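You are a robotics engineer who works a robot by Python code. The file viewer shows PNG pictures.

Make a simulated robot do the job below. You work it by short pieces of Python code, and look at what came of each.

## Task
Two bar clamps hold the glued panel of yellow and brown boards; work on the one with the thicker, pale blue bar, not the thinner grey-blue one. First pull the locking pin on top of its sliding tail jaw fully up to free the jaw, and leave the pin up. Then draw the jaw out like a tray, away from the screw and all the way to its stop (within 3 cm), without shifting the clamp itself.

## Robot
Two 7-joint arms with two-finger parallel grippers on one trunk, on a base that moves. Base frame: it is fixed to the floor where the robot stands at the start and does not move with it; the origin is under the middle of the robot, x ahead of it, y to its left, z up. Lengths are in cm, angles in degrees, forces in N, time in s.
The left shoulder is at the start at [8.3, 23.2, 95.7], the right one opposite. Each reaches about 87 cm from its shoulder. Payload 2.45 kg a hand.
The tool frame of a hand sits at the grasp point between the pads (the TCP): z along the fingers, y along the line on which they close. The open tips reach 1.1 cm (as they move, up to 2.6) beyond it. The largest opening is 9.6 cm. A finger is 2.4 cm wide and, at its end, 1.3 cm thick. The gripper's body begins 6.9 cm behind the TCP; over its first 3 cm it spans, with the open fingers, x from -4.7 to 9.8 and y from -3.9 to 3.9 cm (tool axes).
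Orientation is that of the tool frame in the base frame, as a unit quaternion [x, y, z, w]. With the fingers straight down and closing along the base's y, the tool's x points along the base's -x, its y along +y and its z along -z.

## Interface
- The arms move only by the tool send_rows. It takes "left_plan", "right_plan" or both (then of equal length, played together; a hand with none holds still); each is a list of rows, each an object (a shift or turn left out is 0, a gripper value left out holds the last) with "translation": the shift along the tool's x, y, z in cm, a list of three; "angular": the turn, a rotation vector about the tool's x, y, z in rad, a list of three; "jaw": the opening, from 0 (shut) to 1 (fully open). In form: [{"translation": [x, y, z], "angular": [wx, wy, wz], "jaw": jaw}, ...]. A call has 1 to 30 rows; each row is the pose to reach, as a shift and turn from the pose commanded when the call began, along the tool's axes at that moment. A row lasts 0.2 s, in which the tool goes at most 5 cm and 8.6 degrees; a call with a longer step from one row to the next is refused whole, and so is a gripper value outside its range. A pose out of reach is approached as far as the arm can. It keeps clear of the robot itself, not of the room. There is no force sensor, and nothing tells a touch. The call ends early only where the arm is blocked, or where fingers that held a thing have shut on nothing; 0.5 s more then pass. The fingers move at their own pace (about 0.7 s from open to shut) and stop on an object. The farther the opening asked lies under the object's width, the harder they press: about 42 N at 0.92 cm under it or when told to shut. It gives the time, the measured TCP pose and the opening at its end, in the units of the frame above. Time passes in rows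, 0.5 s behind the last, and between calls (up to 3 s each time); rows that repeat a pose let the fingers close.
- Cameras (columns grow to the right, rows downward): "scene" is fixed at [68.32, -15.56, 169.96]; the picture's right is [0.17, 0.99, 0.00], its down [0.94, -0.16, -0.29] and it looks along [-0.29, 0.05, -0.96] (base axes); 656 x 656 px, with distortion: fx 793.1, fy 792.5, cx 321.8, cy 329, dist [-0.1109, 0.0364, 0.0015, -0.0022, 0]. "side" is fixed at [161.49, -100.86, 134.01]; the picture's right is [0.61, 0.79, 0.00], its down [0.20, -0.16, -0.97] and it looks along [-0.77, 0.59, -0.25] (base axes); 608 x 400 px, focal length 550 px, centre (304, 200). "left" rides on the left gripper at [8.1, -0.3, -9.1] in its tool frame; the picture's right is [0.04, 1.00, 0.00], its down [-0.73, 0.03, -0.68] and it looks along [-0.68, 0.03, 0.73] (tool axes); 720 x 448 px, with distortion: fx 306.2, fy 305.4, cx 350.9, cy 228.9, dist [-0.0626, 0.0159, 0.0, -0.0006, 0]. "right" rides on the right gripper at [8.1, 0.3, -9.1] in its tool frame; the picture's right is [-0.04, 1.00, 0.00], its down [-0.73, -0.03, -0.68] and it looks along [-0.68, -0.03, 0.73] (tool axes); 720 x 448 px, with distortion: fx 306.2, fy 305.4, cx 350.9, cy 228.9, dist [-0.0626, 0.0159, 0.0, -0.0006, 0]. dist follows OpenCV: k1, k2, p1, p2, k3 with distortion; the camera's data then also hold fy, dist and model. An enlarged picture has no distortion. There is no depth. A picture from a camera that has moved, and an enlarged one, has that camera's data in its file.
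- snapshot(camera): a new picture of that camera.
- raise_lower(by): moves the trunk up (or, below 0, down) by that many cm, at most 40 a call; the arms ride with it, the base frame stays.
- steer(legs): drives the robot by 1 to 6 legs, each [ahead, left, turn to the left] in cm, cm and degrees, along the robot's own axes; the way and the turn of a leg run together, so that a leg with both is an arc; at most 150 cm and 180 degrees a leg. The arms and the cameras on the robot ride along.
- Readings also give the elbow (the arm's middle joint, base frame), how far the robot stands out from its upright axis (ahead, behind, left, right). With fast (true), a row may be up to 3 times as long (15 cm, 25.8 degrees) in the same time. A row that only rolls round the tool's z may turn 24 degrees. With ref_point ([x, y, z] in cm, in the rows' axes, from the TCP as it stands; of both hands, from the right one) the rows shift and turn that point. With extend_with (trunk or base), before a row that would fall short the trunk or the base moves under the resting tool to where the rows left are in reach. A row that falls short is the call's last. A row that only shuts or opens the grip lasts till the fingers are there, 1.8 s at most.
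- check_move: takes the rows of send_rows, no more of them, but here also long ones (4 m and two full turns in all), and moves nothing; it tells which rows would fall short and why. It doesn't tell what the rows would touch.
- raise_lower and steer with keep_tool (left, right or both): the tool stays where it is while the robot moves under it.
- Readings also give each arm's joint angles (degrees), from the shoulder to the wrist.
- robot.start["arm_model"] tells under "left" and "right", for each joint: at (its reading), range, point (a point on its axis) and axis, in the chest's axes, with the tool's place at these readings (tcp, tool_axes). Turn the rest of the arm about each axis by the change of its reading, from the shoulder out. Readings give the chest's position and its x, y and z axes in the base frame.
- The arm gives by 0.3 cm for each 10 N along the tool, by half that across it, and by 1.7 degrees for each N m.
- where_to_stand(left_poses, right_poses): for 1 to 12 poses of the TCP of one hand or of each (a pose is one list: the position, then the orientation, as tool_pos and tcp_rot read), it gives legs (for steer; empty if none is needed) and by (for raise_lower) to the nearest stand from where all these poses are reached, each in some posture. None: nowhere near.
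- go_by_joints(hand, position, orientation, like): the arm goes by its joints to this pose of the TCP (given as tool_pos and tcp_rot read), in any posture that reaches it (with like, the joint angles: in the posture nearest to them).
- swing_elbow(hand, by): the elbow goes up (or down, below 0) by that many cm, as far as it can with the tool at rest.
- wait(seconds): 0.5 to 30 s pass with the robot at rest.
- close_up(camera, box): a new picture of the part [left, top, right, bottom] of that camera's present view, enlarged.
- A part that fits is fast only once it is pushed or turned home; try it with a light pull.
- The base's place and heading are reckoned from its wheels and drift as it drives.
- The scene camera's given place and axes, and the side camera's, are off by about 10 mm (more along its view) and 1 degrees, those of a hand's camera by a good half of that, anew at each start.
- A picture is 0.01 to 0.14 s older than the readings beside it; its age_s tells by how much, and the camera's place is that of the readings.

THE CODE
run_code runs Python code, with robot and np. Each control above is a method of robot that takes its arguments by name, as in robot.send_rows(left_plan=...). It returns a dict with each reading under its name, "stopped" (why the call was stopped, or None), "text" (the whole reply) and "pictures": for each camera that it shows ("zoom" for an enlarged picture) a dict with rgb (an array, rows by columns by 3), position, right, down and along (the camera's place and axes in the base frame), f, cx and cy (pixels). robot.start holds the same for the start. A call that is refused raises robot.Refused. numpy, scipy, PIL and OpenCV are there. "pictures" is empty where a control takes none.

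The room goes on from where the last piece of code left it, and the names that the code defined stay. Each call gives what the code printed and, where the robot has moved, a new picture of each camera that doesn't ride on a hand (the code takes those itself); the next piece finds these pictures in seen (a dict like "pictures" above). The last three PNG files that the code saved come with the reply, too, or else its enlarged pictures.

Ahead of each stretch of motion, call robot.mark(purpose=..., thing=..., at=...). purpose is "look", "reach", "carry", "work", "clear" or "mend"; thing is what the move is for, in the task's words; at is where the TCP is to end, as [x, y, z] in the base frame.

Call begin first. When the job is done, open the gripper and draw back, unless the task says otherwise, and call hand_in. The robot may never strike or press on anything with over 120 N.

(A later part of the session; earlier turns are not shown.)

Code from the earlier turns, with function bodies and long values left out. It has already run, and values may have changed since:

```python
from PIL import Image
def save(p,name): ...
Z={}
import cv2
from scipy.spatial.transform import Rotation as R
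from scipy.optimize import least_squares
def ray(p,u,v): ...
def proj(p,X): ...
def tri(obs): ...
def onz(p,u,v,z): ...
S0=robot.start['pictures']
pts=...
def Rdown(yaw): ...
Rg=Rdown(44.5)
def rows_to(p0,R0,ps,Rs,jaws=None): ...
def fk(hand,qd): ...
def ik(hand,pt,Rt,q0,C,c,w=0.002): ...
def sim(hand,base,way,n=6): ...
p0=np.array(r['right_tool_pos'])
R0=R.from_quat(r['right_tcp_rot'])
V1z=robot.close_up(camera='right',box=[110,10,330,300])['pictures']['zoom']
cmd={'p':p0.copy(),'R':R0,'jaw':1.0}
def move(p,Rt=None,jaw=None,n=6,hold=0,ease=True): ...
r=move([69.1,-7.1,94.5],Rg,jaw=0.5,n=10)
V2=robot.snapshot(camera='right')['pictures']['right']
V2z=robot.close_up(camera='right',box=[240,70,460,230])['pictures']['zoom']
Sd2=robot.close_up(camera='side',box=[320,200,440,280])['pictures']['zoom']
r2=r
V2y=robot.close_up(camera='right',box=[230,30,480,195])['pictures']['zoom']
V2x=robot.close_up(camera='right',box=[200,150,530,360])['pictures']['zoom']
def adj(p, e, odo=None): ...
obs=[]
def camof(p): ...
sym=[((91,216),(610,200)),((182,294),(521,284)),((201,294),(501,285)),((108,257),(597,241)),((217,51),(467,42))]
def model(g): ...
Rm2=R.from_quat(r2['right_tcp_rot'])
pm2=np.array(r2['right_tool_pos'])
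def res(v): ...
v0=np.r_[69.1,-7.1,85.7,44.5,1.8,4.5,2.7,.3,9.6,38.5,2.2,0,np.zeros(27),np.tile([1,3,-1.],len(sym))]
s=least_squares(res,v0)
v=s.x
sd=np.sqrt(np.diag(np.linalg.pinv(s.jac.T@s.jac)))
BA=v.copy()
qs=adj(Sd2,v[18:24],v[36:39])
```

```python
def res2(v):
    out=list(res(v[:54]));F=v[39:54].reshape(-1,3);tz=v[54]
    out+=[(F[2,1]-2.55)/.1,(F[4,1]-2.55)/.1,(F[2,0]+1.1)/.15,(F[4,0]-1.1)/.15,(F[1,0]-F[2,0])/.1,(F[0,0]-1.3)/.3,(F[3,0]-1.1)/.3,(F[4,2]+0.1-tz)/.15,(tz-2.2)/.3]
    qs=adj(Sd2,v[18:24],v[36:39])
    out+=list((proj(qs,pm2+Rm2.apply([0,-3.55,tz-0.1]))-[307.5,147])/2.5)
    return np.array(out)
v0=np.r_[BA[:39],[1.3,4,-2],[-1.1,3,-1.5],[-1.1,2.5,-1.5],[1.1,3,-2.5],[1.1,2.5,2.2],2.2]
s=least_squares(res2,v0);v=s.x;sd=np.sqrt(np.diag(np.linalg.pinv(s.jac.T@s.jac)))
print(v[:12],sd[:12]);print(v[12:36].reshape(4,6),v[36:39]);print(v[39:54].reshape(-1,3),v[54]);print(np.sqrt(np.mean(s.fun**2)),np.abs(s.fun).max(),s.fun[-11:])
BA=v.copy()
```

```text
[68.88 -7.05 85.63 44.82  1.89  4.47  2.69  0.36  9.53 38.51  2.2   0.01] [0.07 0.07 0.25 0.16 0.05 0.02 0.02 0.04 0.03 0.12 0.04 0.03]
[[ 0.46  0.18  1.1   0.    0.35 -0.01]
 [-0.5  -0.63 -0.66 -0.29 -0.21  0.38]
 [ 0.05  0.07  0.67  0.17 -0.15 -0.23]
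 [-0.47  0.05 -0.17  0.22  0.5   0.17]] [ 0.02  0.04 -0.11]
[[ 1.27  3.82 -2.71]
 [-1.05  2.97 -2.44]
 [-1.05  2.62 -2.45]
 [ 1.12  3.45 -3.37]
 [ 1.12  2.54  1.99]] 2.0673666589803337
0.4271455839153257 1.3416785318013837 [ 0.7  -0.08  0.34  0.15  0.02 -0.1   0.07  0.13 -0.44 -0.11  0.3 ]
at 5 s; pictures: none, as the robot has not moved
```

```python
q=adj(V2y,BA[30:36]);print('head dia',np.linalg.norm(onz(q,321,298,87.4)-onz(q,402,294,87.4)))
Rg=Rdown(44.9)
r=move([69.08,-7.05,88.3],Rg,jaw=0.34,n=5)
def look(tag,side=[320,200,440,280],rb=[240,110,480,270]):
    a=robot.close_up(camera='side',box=side)['pictures']['zoom'];b=robot.close_up(camera='right',box=rb)['pictures']['zoom'];c=robot.snapshot(camera='right')['pictures']['right']
    save(a,'a.png');save(b,'b.png');save(c,'c.png');L[tag]=(a,b,c)
L={}
look('pre')
robot.mark(purpose='reach',thing='locking pin on the tail jaw of the pale blue clamp',at=[68.9,-7.05,88.6])
r=move(cmd['p'],jaw=0.135,n=1)
look('grip')
```

```text
head dia 1.7961099965867626
t 6.7 stopped None cmd [69.08 -7.05 88.3 ] meas [68.93 -6.98 88.51] err [-0.15  0.07  0.21] rot err [ 0.11  0.04 -0.13] open 3.39 [-8.7, 121.7, 27.3, 97.7, 117.4, -83.6, 8.0]
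t 7.2 stopped None cmd [69.08 -7.05 88.3 ] meas [68.94 -6.93 88.52] err [-0.14  0.12  0.22] rot err [ 0.21  0.09 -0.13] open 1.82 [-8.9, 121.7, 27.4, 97.5, 117.5, -83.6, 7.9]
at 7 s; pictures: scene, side, a.png, b.png, c.png
```

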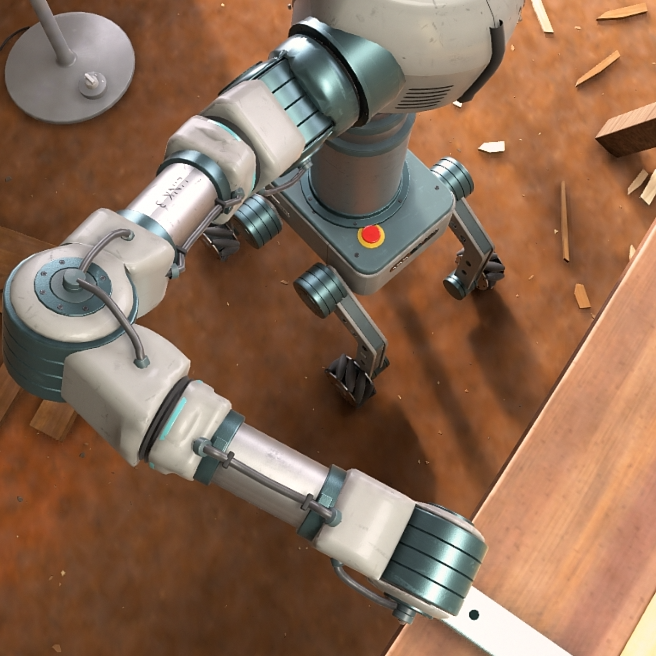

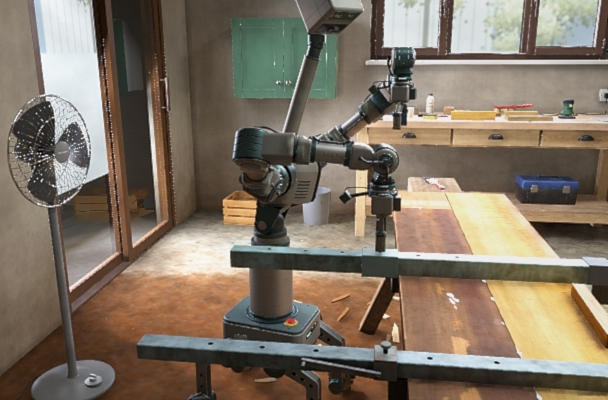

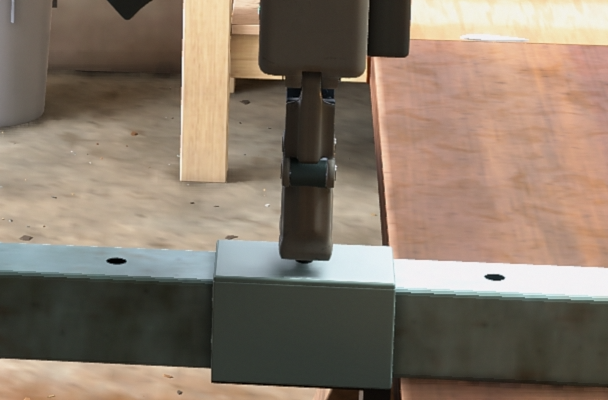

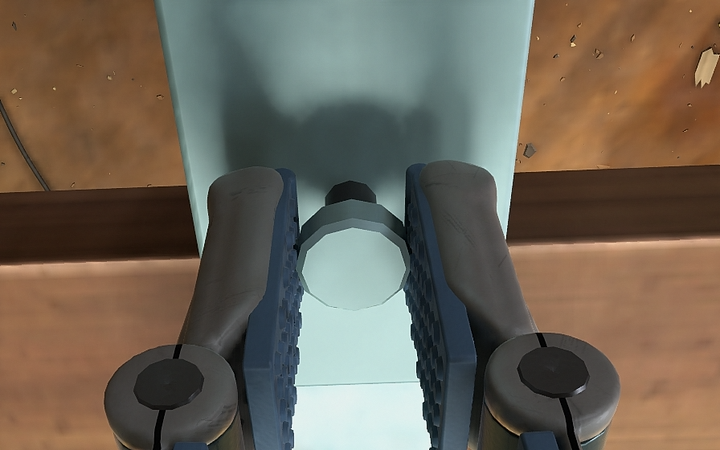

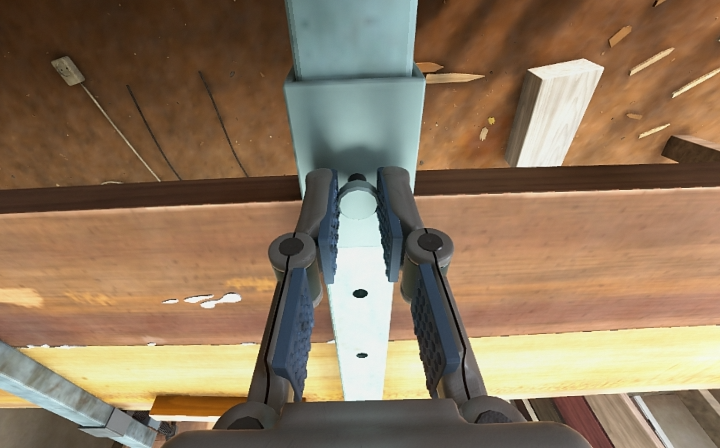

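```python
from scipy import ndimage as ndi
def hole(p,u,v,w=16,h=7):
    g=p['rgb'].astype(float).mean(2)[int(v)-h:int(v)+h+1,int(u)-w:int(u)+w+1]
    m=np.clip(0.7*np.median(g)-g,0,None)
    if m.sum()==0: return np.array([np.nan,np.nan])
    cy,cx=ndi.center_of_mass(m);return np.array([int(u)-w+cx,int(v)-h+cy])
def barcheck():
    a=robot.close_up(camera='side',box=[220,215,370,305])['pictures']['zoom'];b=robot.close_up(camera='side',box=[320,200,440,280])['pictures']['zoom']
    print('bar hole shifts px (17-20 px/cm):',[hole(a,*uv)-hole(Z['side2'],*uv) for uv in [(200,155),(347,161)]],hole(b,494,277)-hole(Sd2,494,277))
    return a
barcheck()
robot.mark(purpose='work',thing='locking pin on the tail jaw: pull it fully up',at=[68.9,-7.0,90.5])
r=move(cmd['p']+[0,0,1.3],n=4)
barcheck();look('pull1')
```

```text
bar hole shifts px (17-20 px/cm): [array([-0.13,  0.06]), array([-0.05,  0.1 ])] [0.   0.06]
t 8.3 stopped None cmd [69.08 -7.05 89.6 ] meas [68.82 -7.06 89.7 ] err [-0.26 -0.01  0.1 ] rot err [ 0.02  0.26 -0.13] open 1.82 [-8.2, 122.3, 27.9, 96.5, 118.4, -85.1, 7.4]
bar hole shifts px (17-20 px/cm): [array([-0.12,  0.07]), array([-0.01,  0.1 ])] [0.01 0.06]
at 8 s; pictures: scene, side, a.png, b.png, c.png
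```

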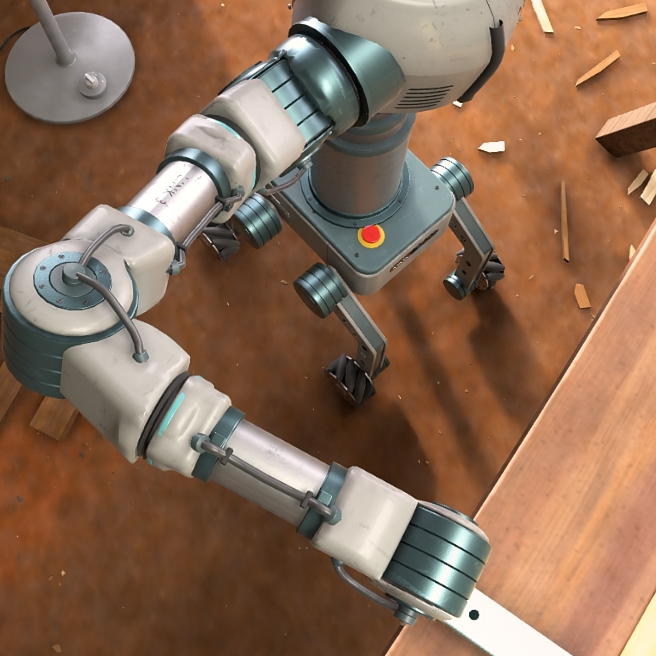

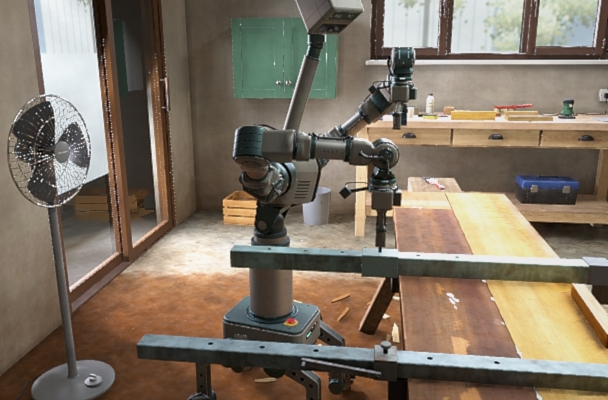

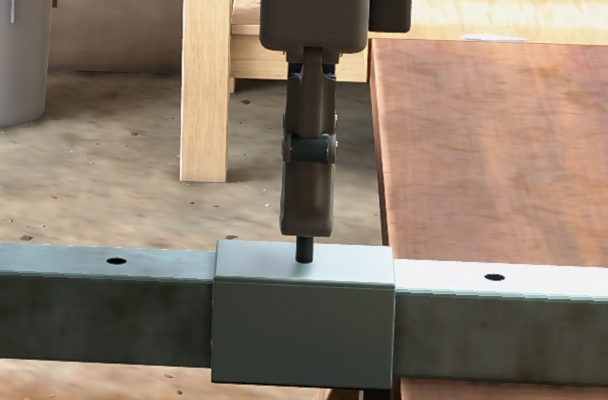

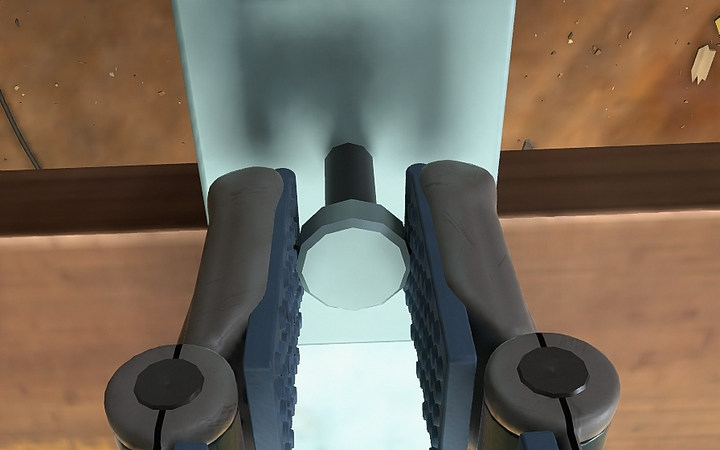

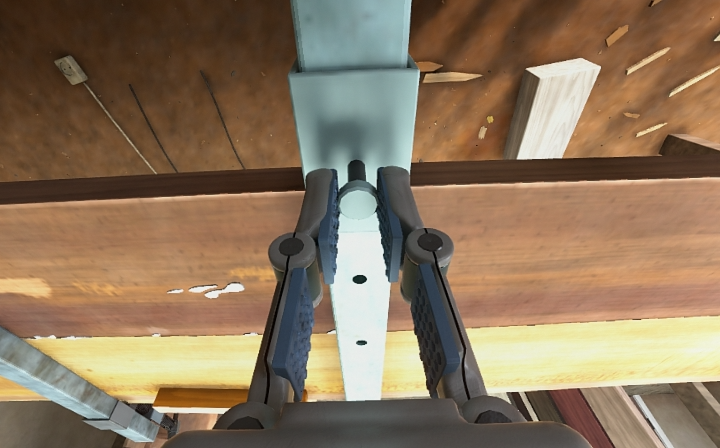

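```python
def pinslip(p):
    g=lambda x:cv2.cvtColor(x['rgb'],cv2.COLOR_RGB2GRAY)
    T=g(L['pull1'][1])[196:262,312:396]
    m=cv2.matchTemplate(g(p)[130:300,290:420],T,cv2.TM_CCOEFF_NORMED);_,mx,_,loc=cv2.minMaxLoc(m)
    return loc[0]+290-312,loc[1]+130-196,round(mx,2)
def barshift():
    a=robot.close_up(camera='side',box=[220,215,370,305])['pictures']['zoom']
    return hole(a,200,155)-hole(Z['side2'],200,155)
for i in range(4):
    r=move(cmd['p']+[0,0,0.7],n=2)
    look('pull%d'%(i+2));sl=pinslip(L['pull%d'%(i+2)][1]);bs=barshift();ez=r['right_tool_pos'][2]-cmd['p'][2]
    print('slip',sl,'bar',bs)
    if r['stopped'] or ez<-0.15 or abs(sl[1])>3 or not np.abs(bs).max()<1: break
```

```text
t 9.2 stopped None cmd [69.08 -7.05 90.3 ] meas [68.95 -7.04 90.52] err [-0.13  0.01  0.22] rot err [ 0.02  0.26 -0.13] open 1.82 [-7.8, 122.7, 28.2, 95.9, 118.9, -85.9, 7.1]
slip (0, 0, 1.0) bar [-0.12  0.08]
t 9.8 stopped None cmd [69.08 -7.05 91.  ] meas [68.94 -7.   90.78] err [-0.14  0.05 -0.22] rot err [ 0.08  0.41 -0.13] open 1.82 [-7.5, 122.9, 28.3, 95.6, 119.3, -86.5, 7.0]
slip (0, 0, 0.99) bar [-0.12  0.07]
at 10 s; pictures: scene, side, a.png, b.png, c.png
```

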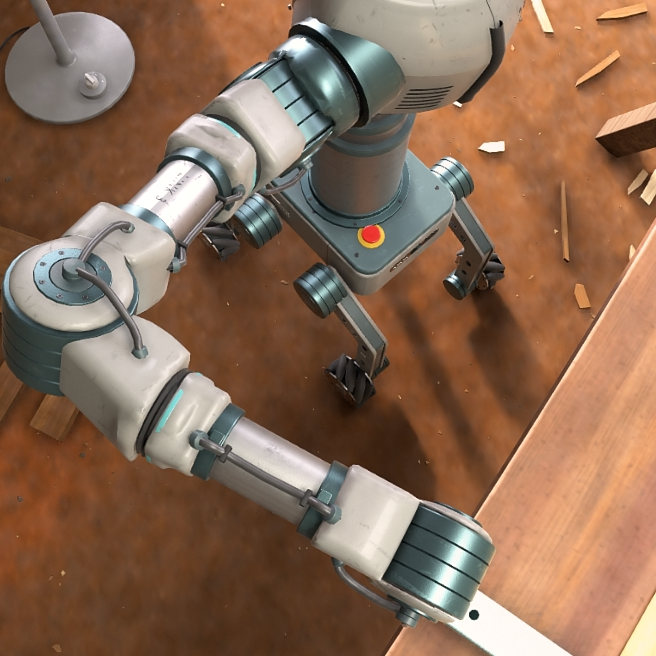

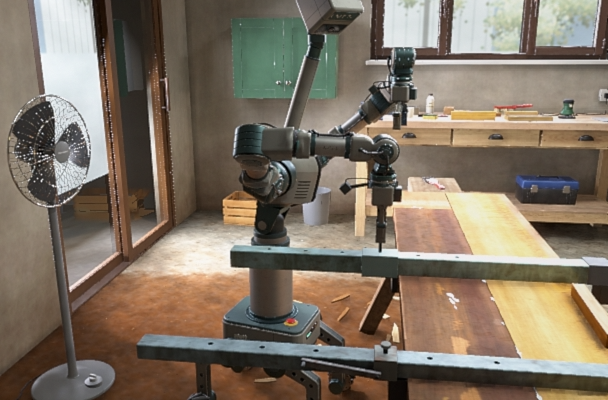

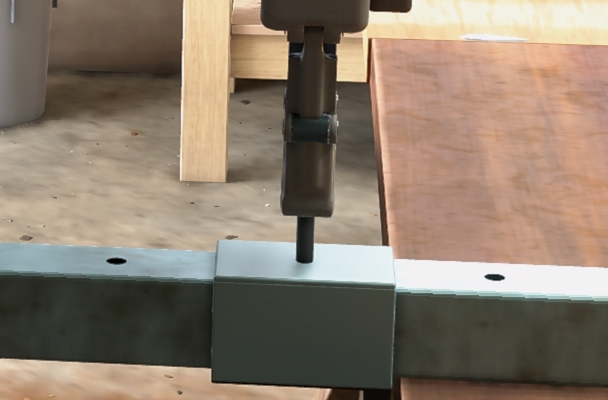

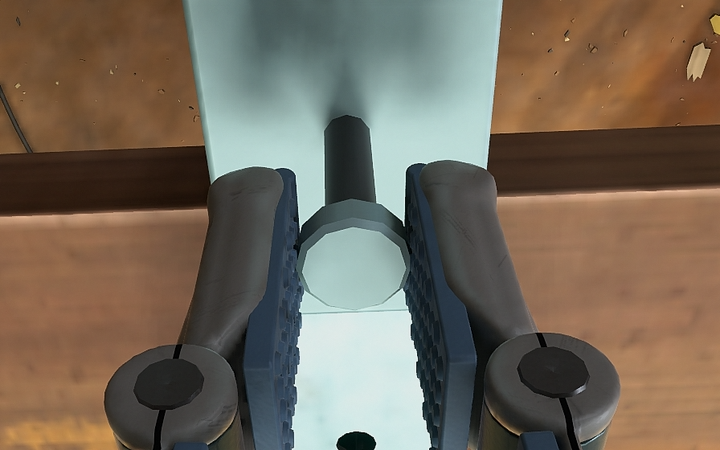

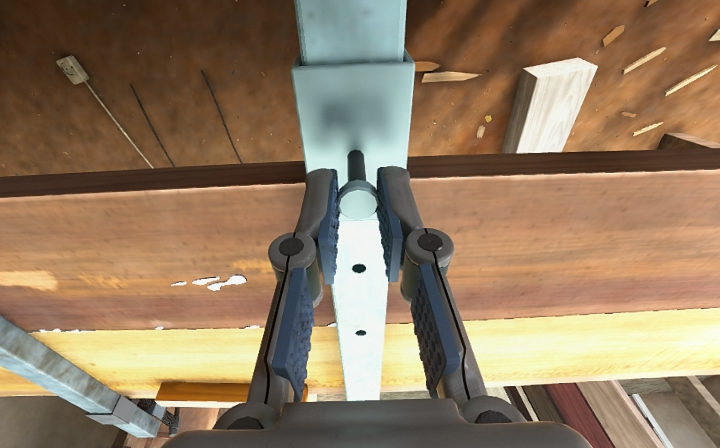

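```python
r=move(cmd['p']+[0,0,0.3],n=1)
look('pull9');print(pinslip(L['pull9'][1]),barshift())
def tipy(p):
    g=p['rgb'].astype(float).mean(2)[150:270,316:326].mean(1);d=np.diff(g);i=np.argmax(d[40:80])+40
    w=np.clip(d[i-2:i+3],0,None);return 150+(np.arange(i-2,i+3)*w).sum()/w.sum()
print([(k,round(tipy(L[k][0]),2)) for k in ['pull2','pull3','pull9']])
```

```text
t 10.2 stopped None cmd [69.08 -7.05 91.3 ] meas [68.98 -6.9  90.97] err [-0.1   0.15 -0.33] rot err [0.08 0.41 0.02] open 1.82 [-7.4, 122.9, 28.4, 95.4, 119.5, -86.7, 6.9]
(0, -7, 0.99) [-0.13  0.07]
[('pull2', np.float64(222.72)), ('pull3', np.float64(216.0)), ('pull9', np.float64(214.71))]
at 10 s; pictures: scene, side, a.png, b.png, c.png
```

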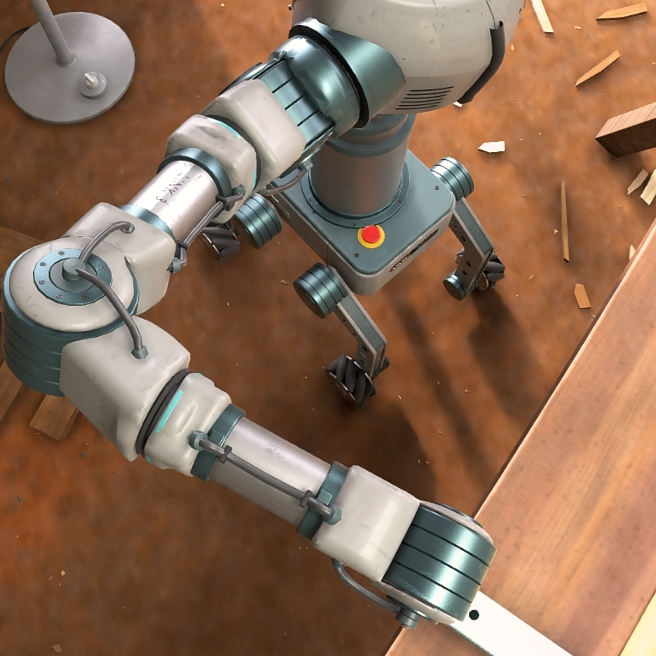

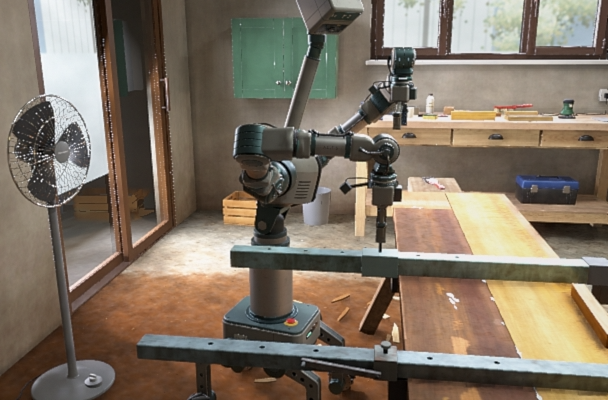

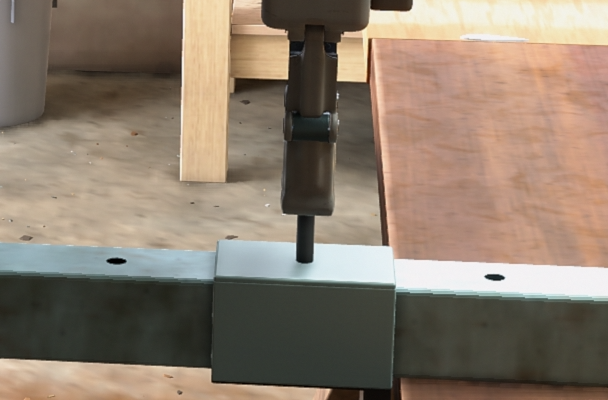

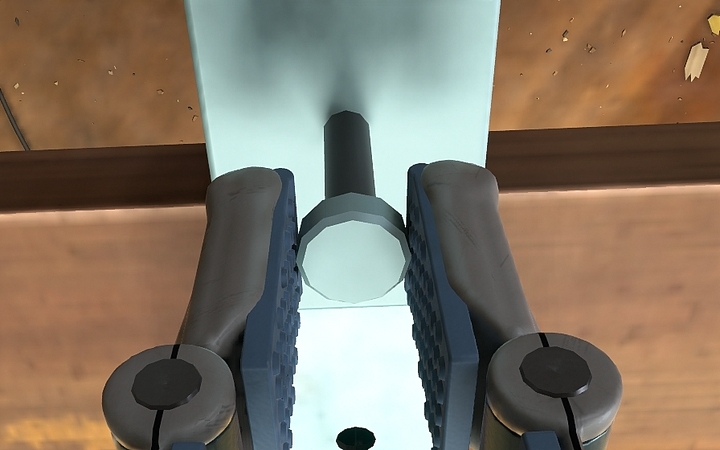

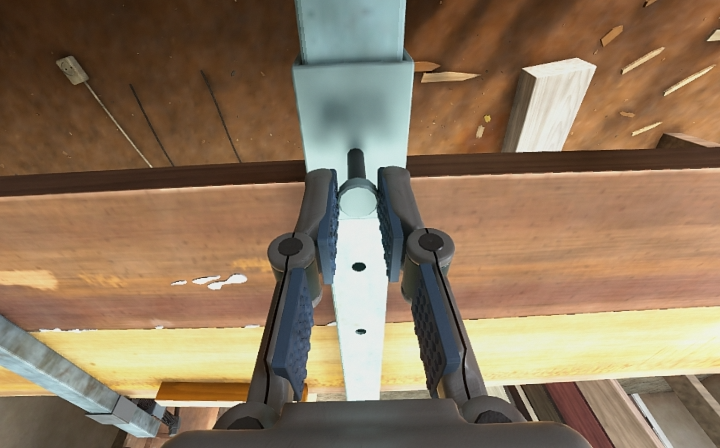

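```python
robot.mark(purpose='reach',thing='sliding tail jaw of the pale blue clamp',at=[68.9,-7.0,84.9])
r=move(cmd['p'],jaw=0.78,n=1)
look('open')
r=move([69.06,-7.03,84.7],n=5)
look('down',rb=[200,60,520,380])
Image.fromarray(np.vstack([L['open'][0]['rgb'],L['down'][0]['rgb']])).save('a.png')
print(barshift())
```

```text
t 10.9 stopped None cmd [69.08 -7.05 91.3 ] meas [68.84 -6.97 91.7 ] err [-0.24  0.08  0.4 ] rot err [ 0.15 -0.06 -0.13] open 7.45 [-7.0, 123.1, 28.6, 95.2, 119.5, -86.9, 6.9]
t 12.3 stopped None cmd [69.06 -7.03 84.7 ] meas [69.   -6.94 84.85] err [-0.06  0.09  0.15] rot err [ 0.04 -0.11 -0.13] open 7.45 [-11.6, 120.5, 26.0, 99.9, 114.9, -79.2, 9.1]
[-0.17  0.15]
at 12 s; pictures: scene, side, b.png, c.png, a.png
```

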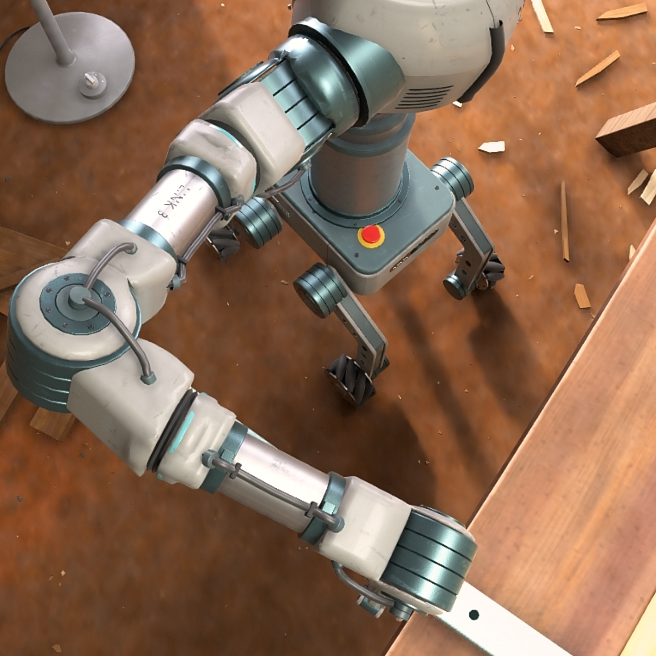

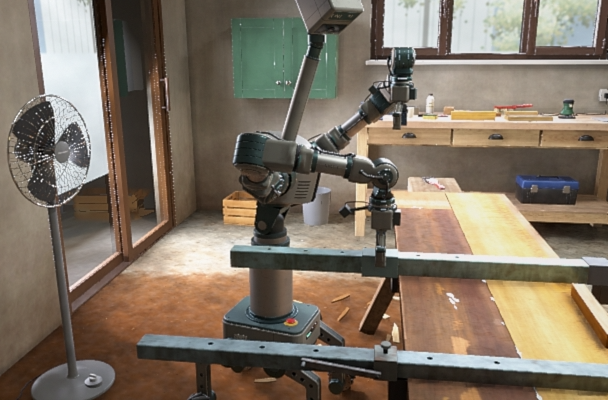

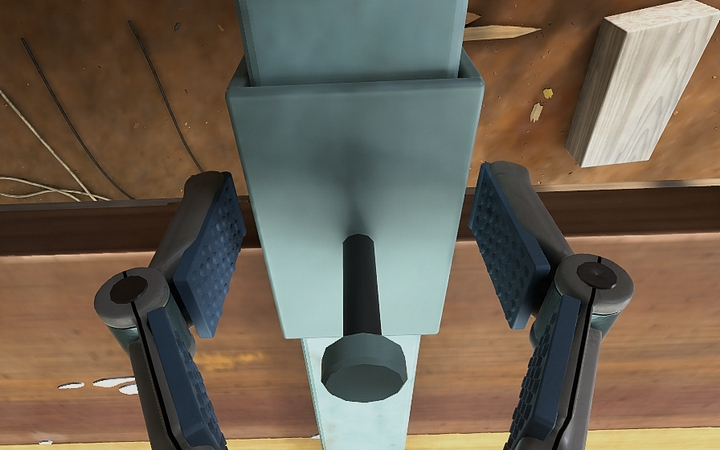

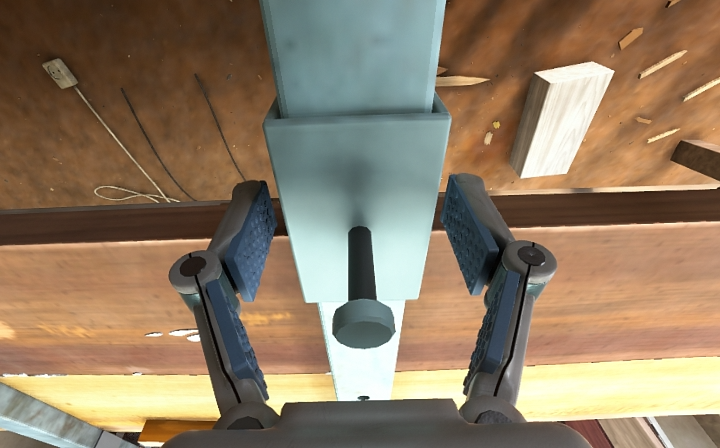

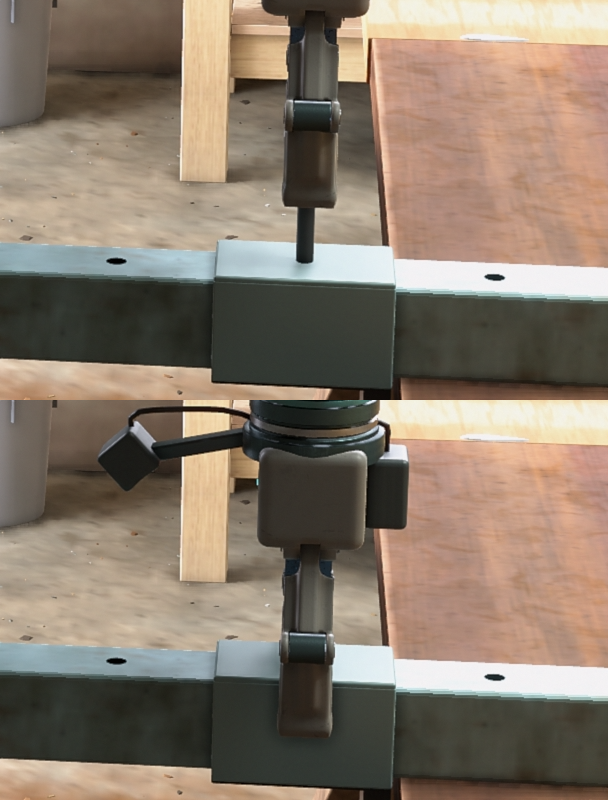

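```python
qq=adj(L['down'][1],BA[30:36]);print('pin top if 89.8:',proj(qq,[68.88,-7.05,89.8]),'base',proj(qq,[68.88,-7.05,85.63]))
u=np.array([np.cos(np.radians(44.8)),np.sin(np.radians(44.8)),0]);nn=np.array([-u[1],u[0],0])
print(robot.check_move(right_plan=rows_to(cmd['p'],cmd['R'],[cmd['p']-u*d for d in range(2,36,2)],[Rg]*17))['text'])
r=move(cmd['p'],jaw=0.51,n=1)
G0=cmd['p'].copy();M0=np.array(r['right_tool_pos'])
SB=[220,190,420,300];RB=[200,60,520,380]
look('j0',side=SB,rb=RB)
def jawslip(p):
    g=lambda x:cv2.cvtColor(x['rgb'],cv2.COLOR_RGB2GRAY)
    T=g(L['j0'][1])[222:262,330:390]
    m=cv2.matchTemplate(g(p)[150:450,300:420],T,cv2.TM_CCOEFF_NORMED);_,mx,_,loc=cv2.minMaxLoc(m)
    return loc[0]+300-330,loc[1]+150-222,round(mx,2)
def barshift2():
    b=robot.close_up(camera='side',box=[320,200,440,280])['pictures']['zoom'];return hole(b,494,277)-hole(Sd2,494,277)
def pull(d,n):
    r=move(G0-u*d,n=n);m=np.array(r['right_tool_pos'])-M0;k='j%g'%d;look(k,side=SB,rb=RB)
    lag=d+m@u;sl=jawslip(L[k][1]);bs=barshift2()
    print('  d',d,'lag %.2f side %.2f z %.2f'%(lag,m@nn,m[2]),'slip',sl,'bar',bs,'elbow',r['right_elbow'])
    return bool(r['stopped']) or lag>0.4 or abs(sl[1])>4 or not np.abs(bs).max()<1.5
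robot.mark(purpose='work',thing='sliding tail jaw: draw it out to its stop',at=(M0-u*29).round(1).tolist())
print(pull(3,3))
```

```text
pin top if 89.8: [359.27 388.2 ] base [354.66 247.49]
every row is in reach
t 13.1 stopped None cmd [69.06 -7.03 84.7 ] meas [68.87 -6.94 85.05] err [-0.19  0.09  0.35] rot err [0.21 0.09 0.02] open 5.53 [-11.6, 120.5, 26.1, 99.6, 115.2, -79.3, 8.9]
t 14.2 stopped None cmd [66.93 -9.14 84.7 ] meas [66.96 -9.09 84.91] err [0.03 0.05 0.21] rot err [ 0.15 -0.06  0.02] open 5.53 [-5.0, 115.3, 23.0, 105.2, 111.9, -82.0, 10.8]
  d 3 lag 0.13 side -0.18 z -0.14 slip (0, 0, 1.0) bar [-0.02  0.09] elbow [46.2, -33.71, 109.24]
False
at 14 s; pictures: scene, side, a.png, b.png, c.png
```

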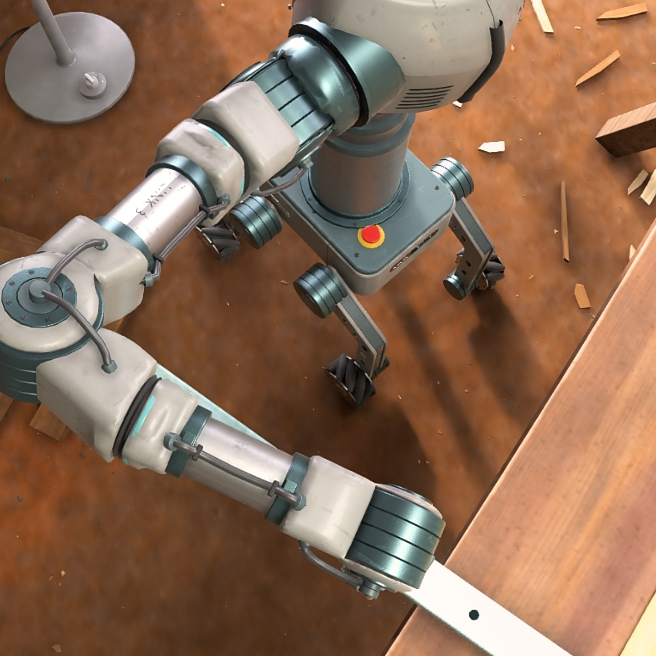

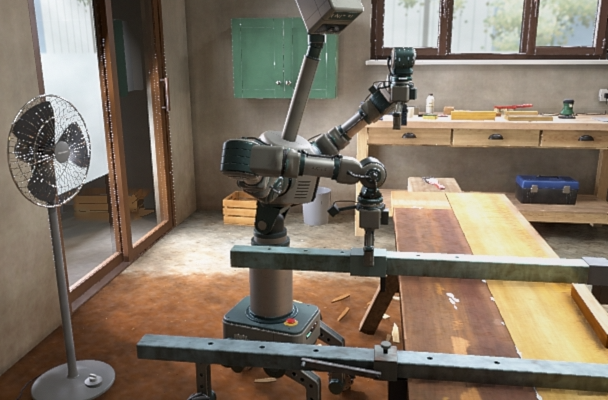

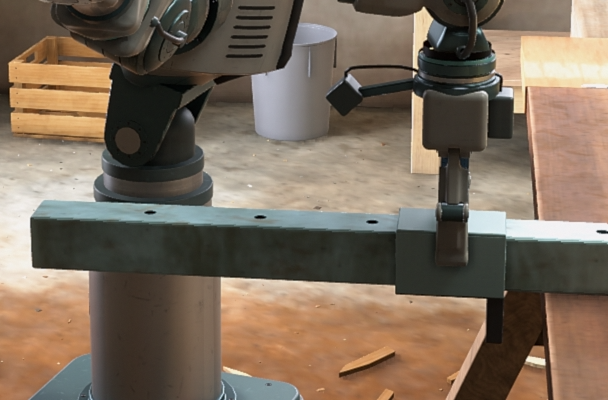

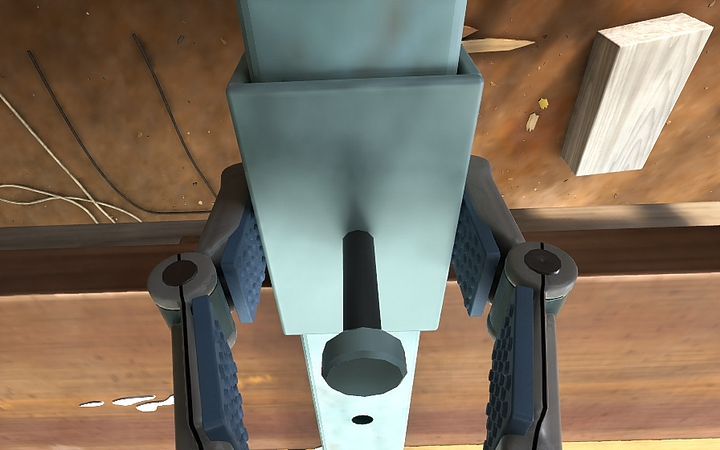

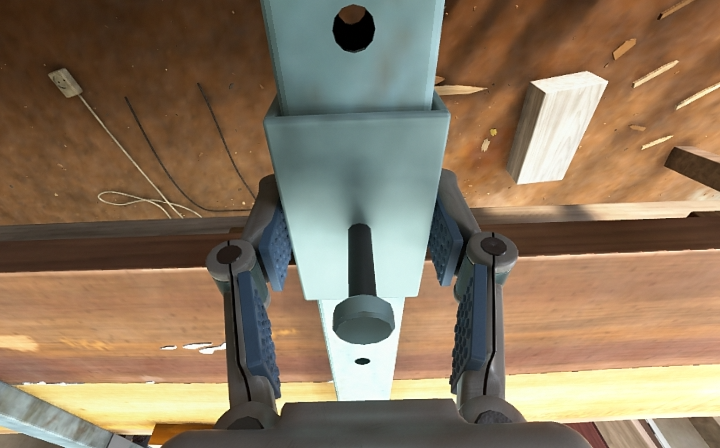

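```python
for d,n in [(10,5),(14,3),(17.5,3)]:
    hit=pull(d,n)
    if hit: break
print(hit)
```

```text
t 15.6 stopped None cmd [ 61.96 -14.08  84.7 ] meas [ 61.94 -14.02  84.91] err [-0.02  0.06  0.21] rot err [ 0.24 -0.27  0.02] open 5.53 [18.0, 97.0, 13.1, 116.4, 102.0, -98.2, 15.2]
  d 10 lag 0.09 side -0.14 z -0.14 slip (0, 0, 0.98) bar [-0.04  0.08] elbow [42.93, -39.62, 100.54]
t 16.7 stopped None cmd [ 59.13 -16.89  84.7 ] meas [ 59.03 -16.88  85.02] err [-0.1   0.01  0.32] rot err [ 0.18 -0.42  0.02] open 5.53 [7.3, 81.2, 35.5, 121.9, 95.4, -115.5, 16.7]
  d 14 lag 0.01 side -0.12 z -0.03 slip (-1, 0, 0.99) bar [-0.02  0.03] elbow [42.07, -40.52, 91.86]
t 17.6 stopped None cmd [ 56.64 -19.36  84.7 ] meas [ 56.45 -19.53  84.89] err [-0.19 -0.17  0.19] rot err [ 0.18 -0.42  0.02] open 5.53 [-22.9, 78.1, 67.0, 126.1, 97.5, -115.7, 15.0]
  d 17.5 lag -0.18 side -0.18 z -0.16 slip (-1, 0, 0.99) bar [-0.04  0.01] elbow [38.93, -42.24, 91.64]
False
at 18 s; pictures: scene, side, a.png, b.png, c.png
```

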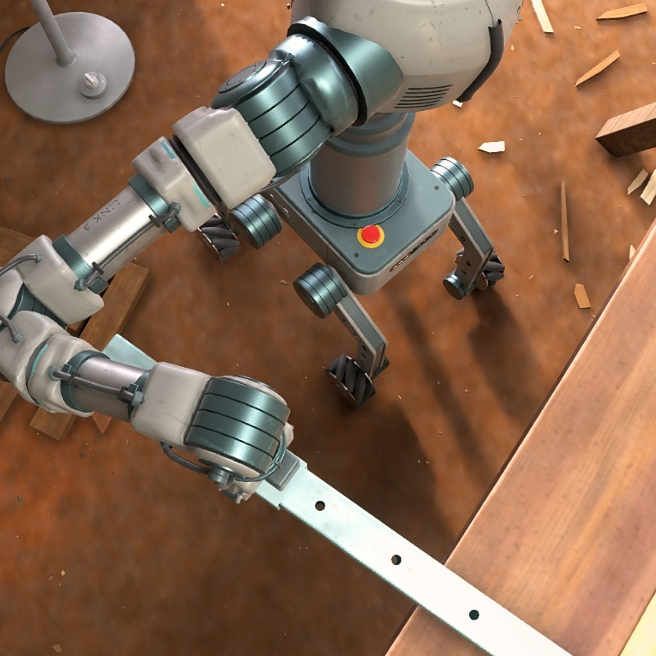

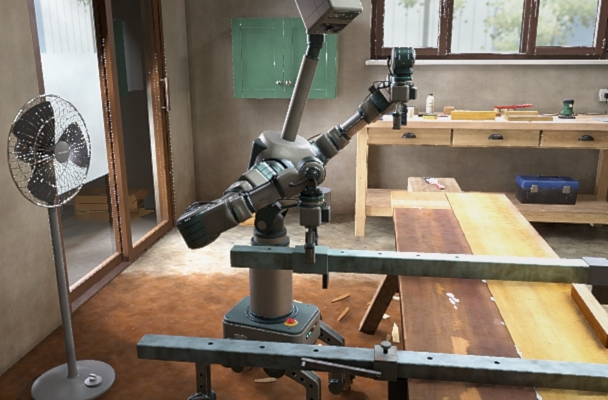

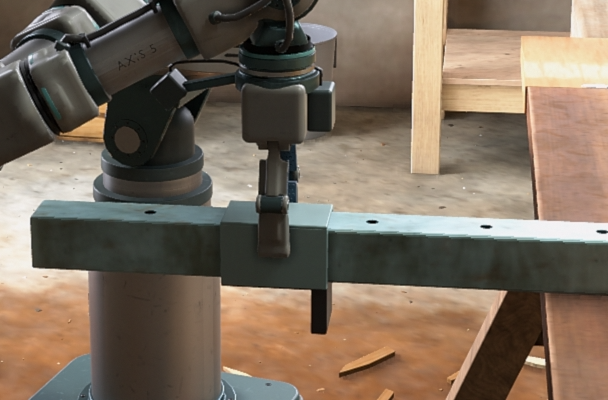

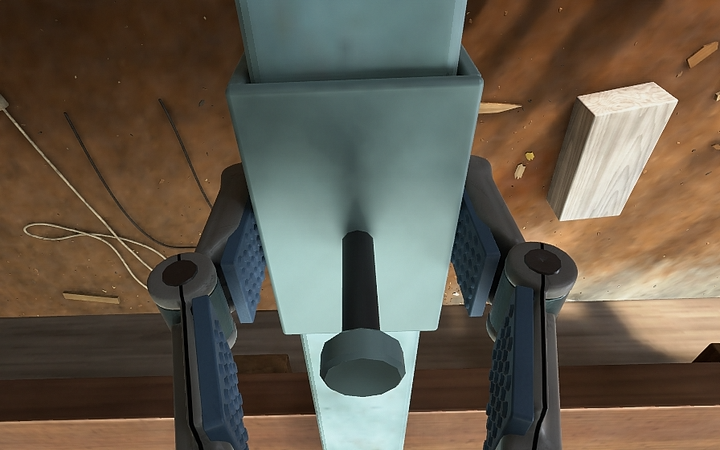

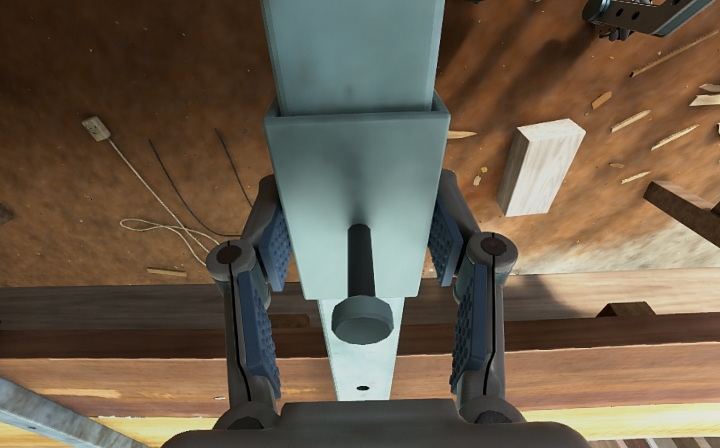

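```python
print(robot.check_move(right_plan=rows_to(cmd['p'],cmd['R'],[G0-u*d for d in np.arange(19,35,1.5)],[Rg]*20))['text'])
for dd in (22,29,33):
    print(dd,robot.check_move(right_plan=rows_to(cmd['p'],cmd['R'],[G0-u*dd]+[G0-u*dd+[0,0,z] for z in (3,6,9,12,15)],[Rg]*20))['text'])
a=robot.close_up(camera='side',box=[160,160,350,290])['pictures']['zoom'];save(a,'a.png')
b=robot.close_up(camera='scene',box=[0,200,300,500])['pictures']['zoom'];save(b,'b.png')
```

```text
every row is in reach
22 right hand would fall short: row 3, 4, 5, 6 (row 3: joint 1, 6 at its end (1 is at the shoulder); short by 1.0 cm and 0.0 degrees; another posture of the arm reaches the last pose; with extend_with the robot looks for a place from which the rows are in reach)
29 right hand would fall short: row 3, 4, 5, 6 (row 3: joint 1, 6 at its end (1 is at the shoulder); short by 1.6 cm and 0.0 degrees; another posture of the arm reaches the last pose; with extend_with the robot looks for a place from which the rows are in reach)
33 right hand would fall short: row 3, 4, 5, 6 (row 3: joint 1, 6 at its end (1 is at the shoulder); short by 2.0 cm and 0.0 degrees; another posture of the arm reaches the last pose; with extend_with the robot looks for a place from which the rows are in reach)
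at 18 s; pictures: scene, side, a.png, b.png
```

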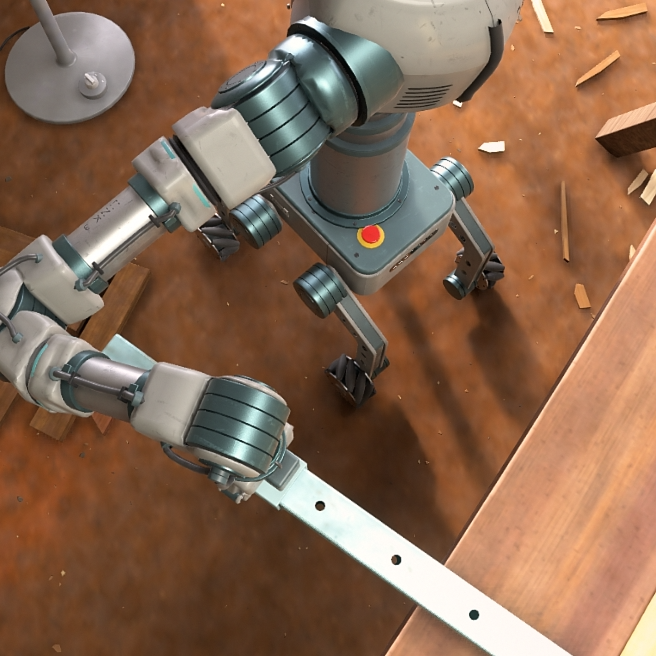

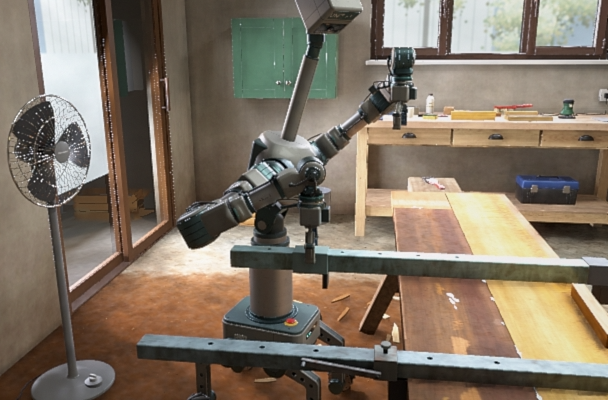

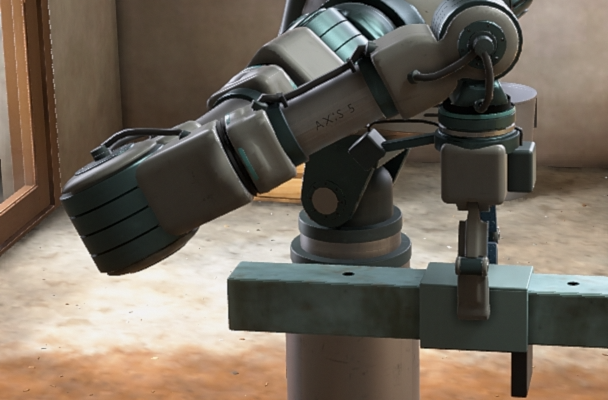

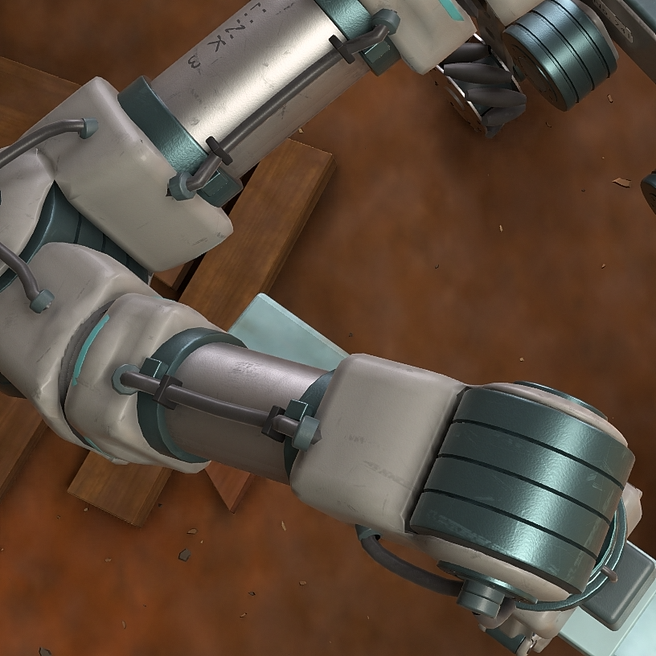

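```python
for d,n in [(20.5,3),(23.5,3),(26.5,3),(29.5,3),(32,3)]:
    hit=pull(d,n)
    if hit: break
print(hit)
```

```text
t 18.7 stopped None cmd [ 54.51 -21.48  84.7 ] meas [ 54.41 -21.54  84.97] err [-0.1  -0.06  0.27] rot err [ 0.17 -0.42 -0.13] open 5.53 [-37.2, 73.9, 82.4, 129.2, 99.2, -115.7, 12.9]
  d 20.5 lag -0.05 side -0.17 z -0.08 slip (-1, 0, 0.99) bar [-0.   -0.06] elbow [36.16, -43.85, 91.44]
t 19.7 stopped None cmd [ 52.39 -23.59  84.7 ] meas [ 52.24 -23.63  84.99] err [-0.15 -0.04  0.29] rot err [ 0.13 -0.32 -0.13] open 5.53 [-46.0, 68.9, 92.0, 131.7, 100.8, -115.6, 10.0]
  d 23.5 lag -0.06 side -0.12 z -0.06 slip (-1, 0, 0.99) bar [-0.08 -0.18] elbow [32.89, -44.97, 91.47]
t 20.6 stopped None cmd [ 50.26 -25.7   84.7 ] meas [ 50.16 -25.61  84.95] err [-0.1   0.09  0.25] rot err [ 0.13 -0.32 -0.13] open 5.53 [-50.8, 63.7, 97.6, 133.7, 101.8, -115.6, 6.6]
  d 26.5 lag 0.07 side -0.06 z -0.10 slip (-1, 0, 0.99) bar [-0.1  -0.21] elbow [29.78, -45.62, 91.6]
t 21.6 stopped None cmd [ 48.13 -27.82  84.7 ] meas [ 48.25 -27.33  84.98] err [0.12 0.49 0.28] rot err [ 0.41 -0.7  -0.08] open 5.48 [-54.5, 57.9, 102.5, 135.2, 103.1, -114.9, 2.2]
  d 29.5 lag 0.50 side 0.06 z -0.07 slip (-1, 1, 0.99) bar [-3.09 -0.63] elbow [26.06, -46.43, 91.36]
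True
at 22 s; pictures: scene, side, a.png, b.png, c.png
```

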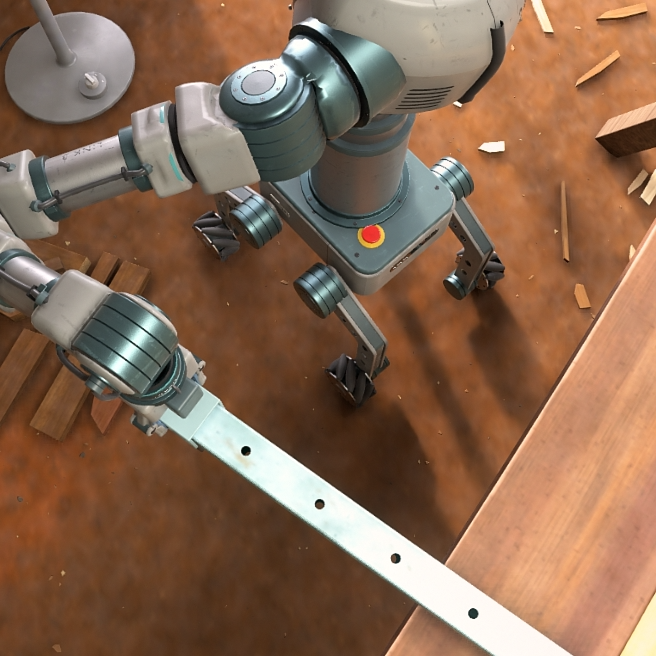

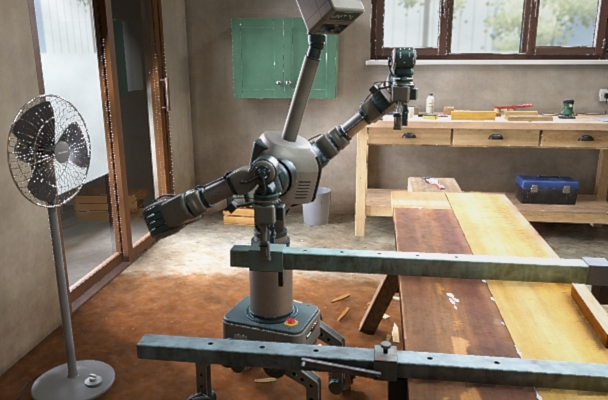

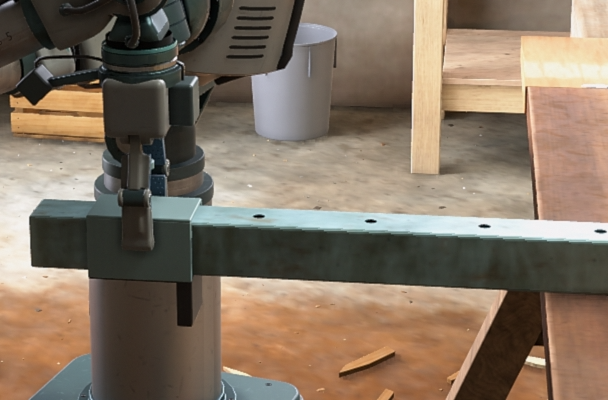

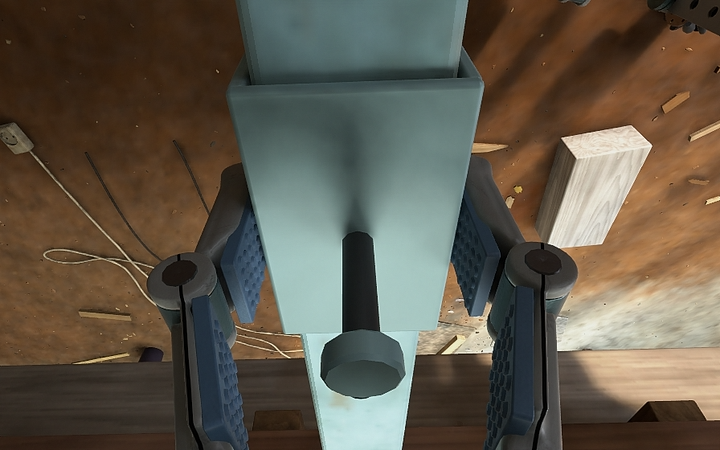

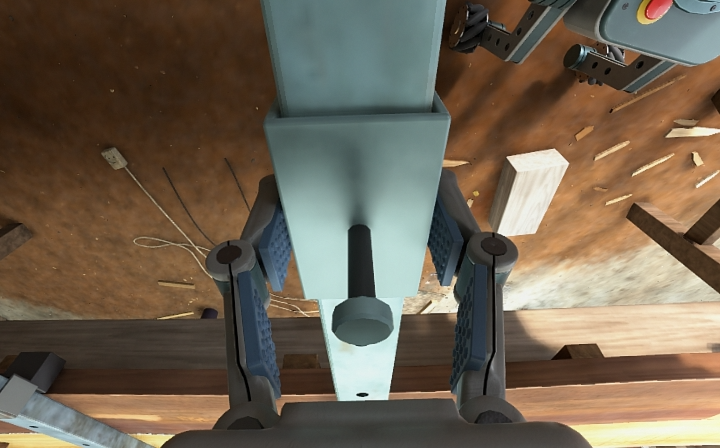

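```python
P1=G0-u*28.95
zs=[0.8,2.8,5.5,8.5,11.5,13.8,15]
for tl in ([0,0,2,6,11,14,15],[0,0,3,9,16,22,25],[0,0,-3,-9,-16,-22,-25]):
    Rs=[R.from_rotvec(-nn*np.radians(t))*Rg for t in tl]
    print(tl,Rs[-1].apply([0,0,1]),robot.check_move(right_plan=rows_to(cmd['p'],cmd['R'],[P1+[0,0,z] for z in zs],Rs))['text'])
a=robot.close_up(camera='side',box=[500,230,608,310])['pictures']['zoom'];save(a,'a.png')
```

```text
[0, 0, 2, 6, 11, 14, 15] [ 0.18  0.18 -0.97] right hand would fall short: row 4, 5, 6, 7 (row 4: joint 1, 6 at its end (1 is at the shoulder); short by 2.2 cm and 2.0 degrees; another posture of the arm reaches the last pose; with extend_with the robot looks for a place from which the rows are in reach)
[0, 0, 3, 9, 16, 22, 25] [ 0.3   0.3  -0.91] every row is in reach
[0, 0, -3, -9, -16, -22, -25] [-0.3  -0.3  -0.91] right hand would fall short: row 3, 4, 5, 6, 7 (row 3: joint 1, 6 at its end (1 is at the shoulder); short by 1.8 cm and 2.0 degrees; another posture of the arm reaches the last pose; with extend_with the robot looks for a place from which the rows are in reach)
at 22 s; pictures: scene, side, a.png
```

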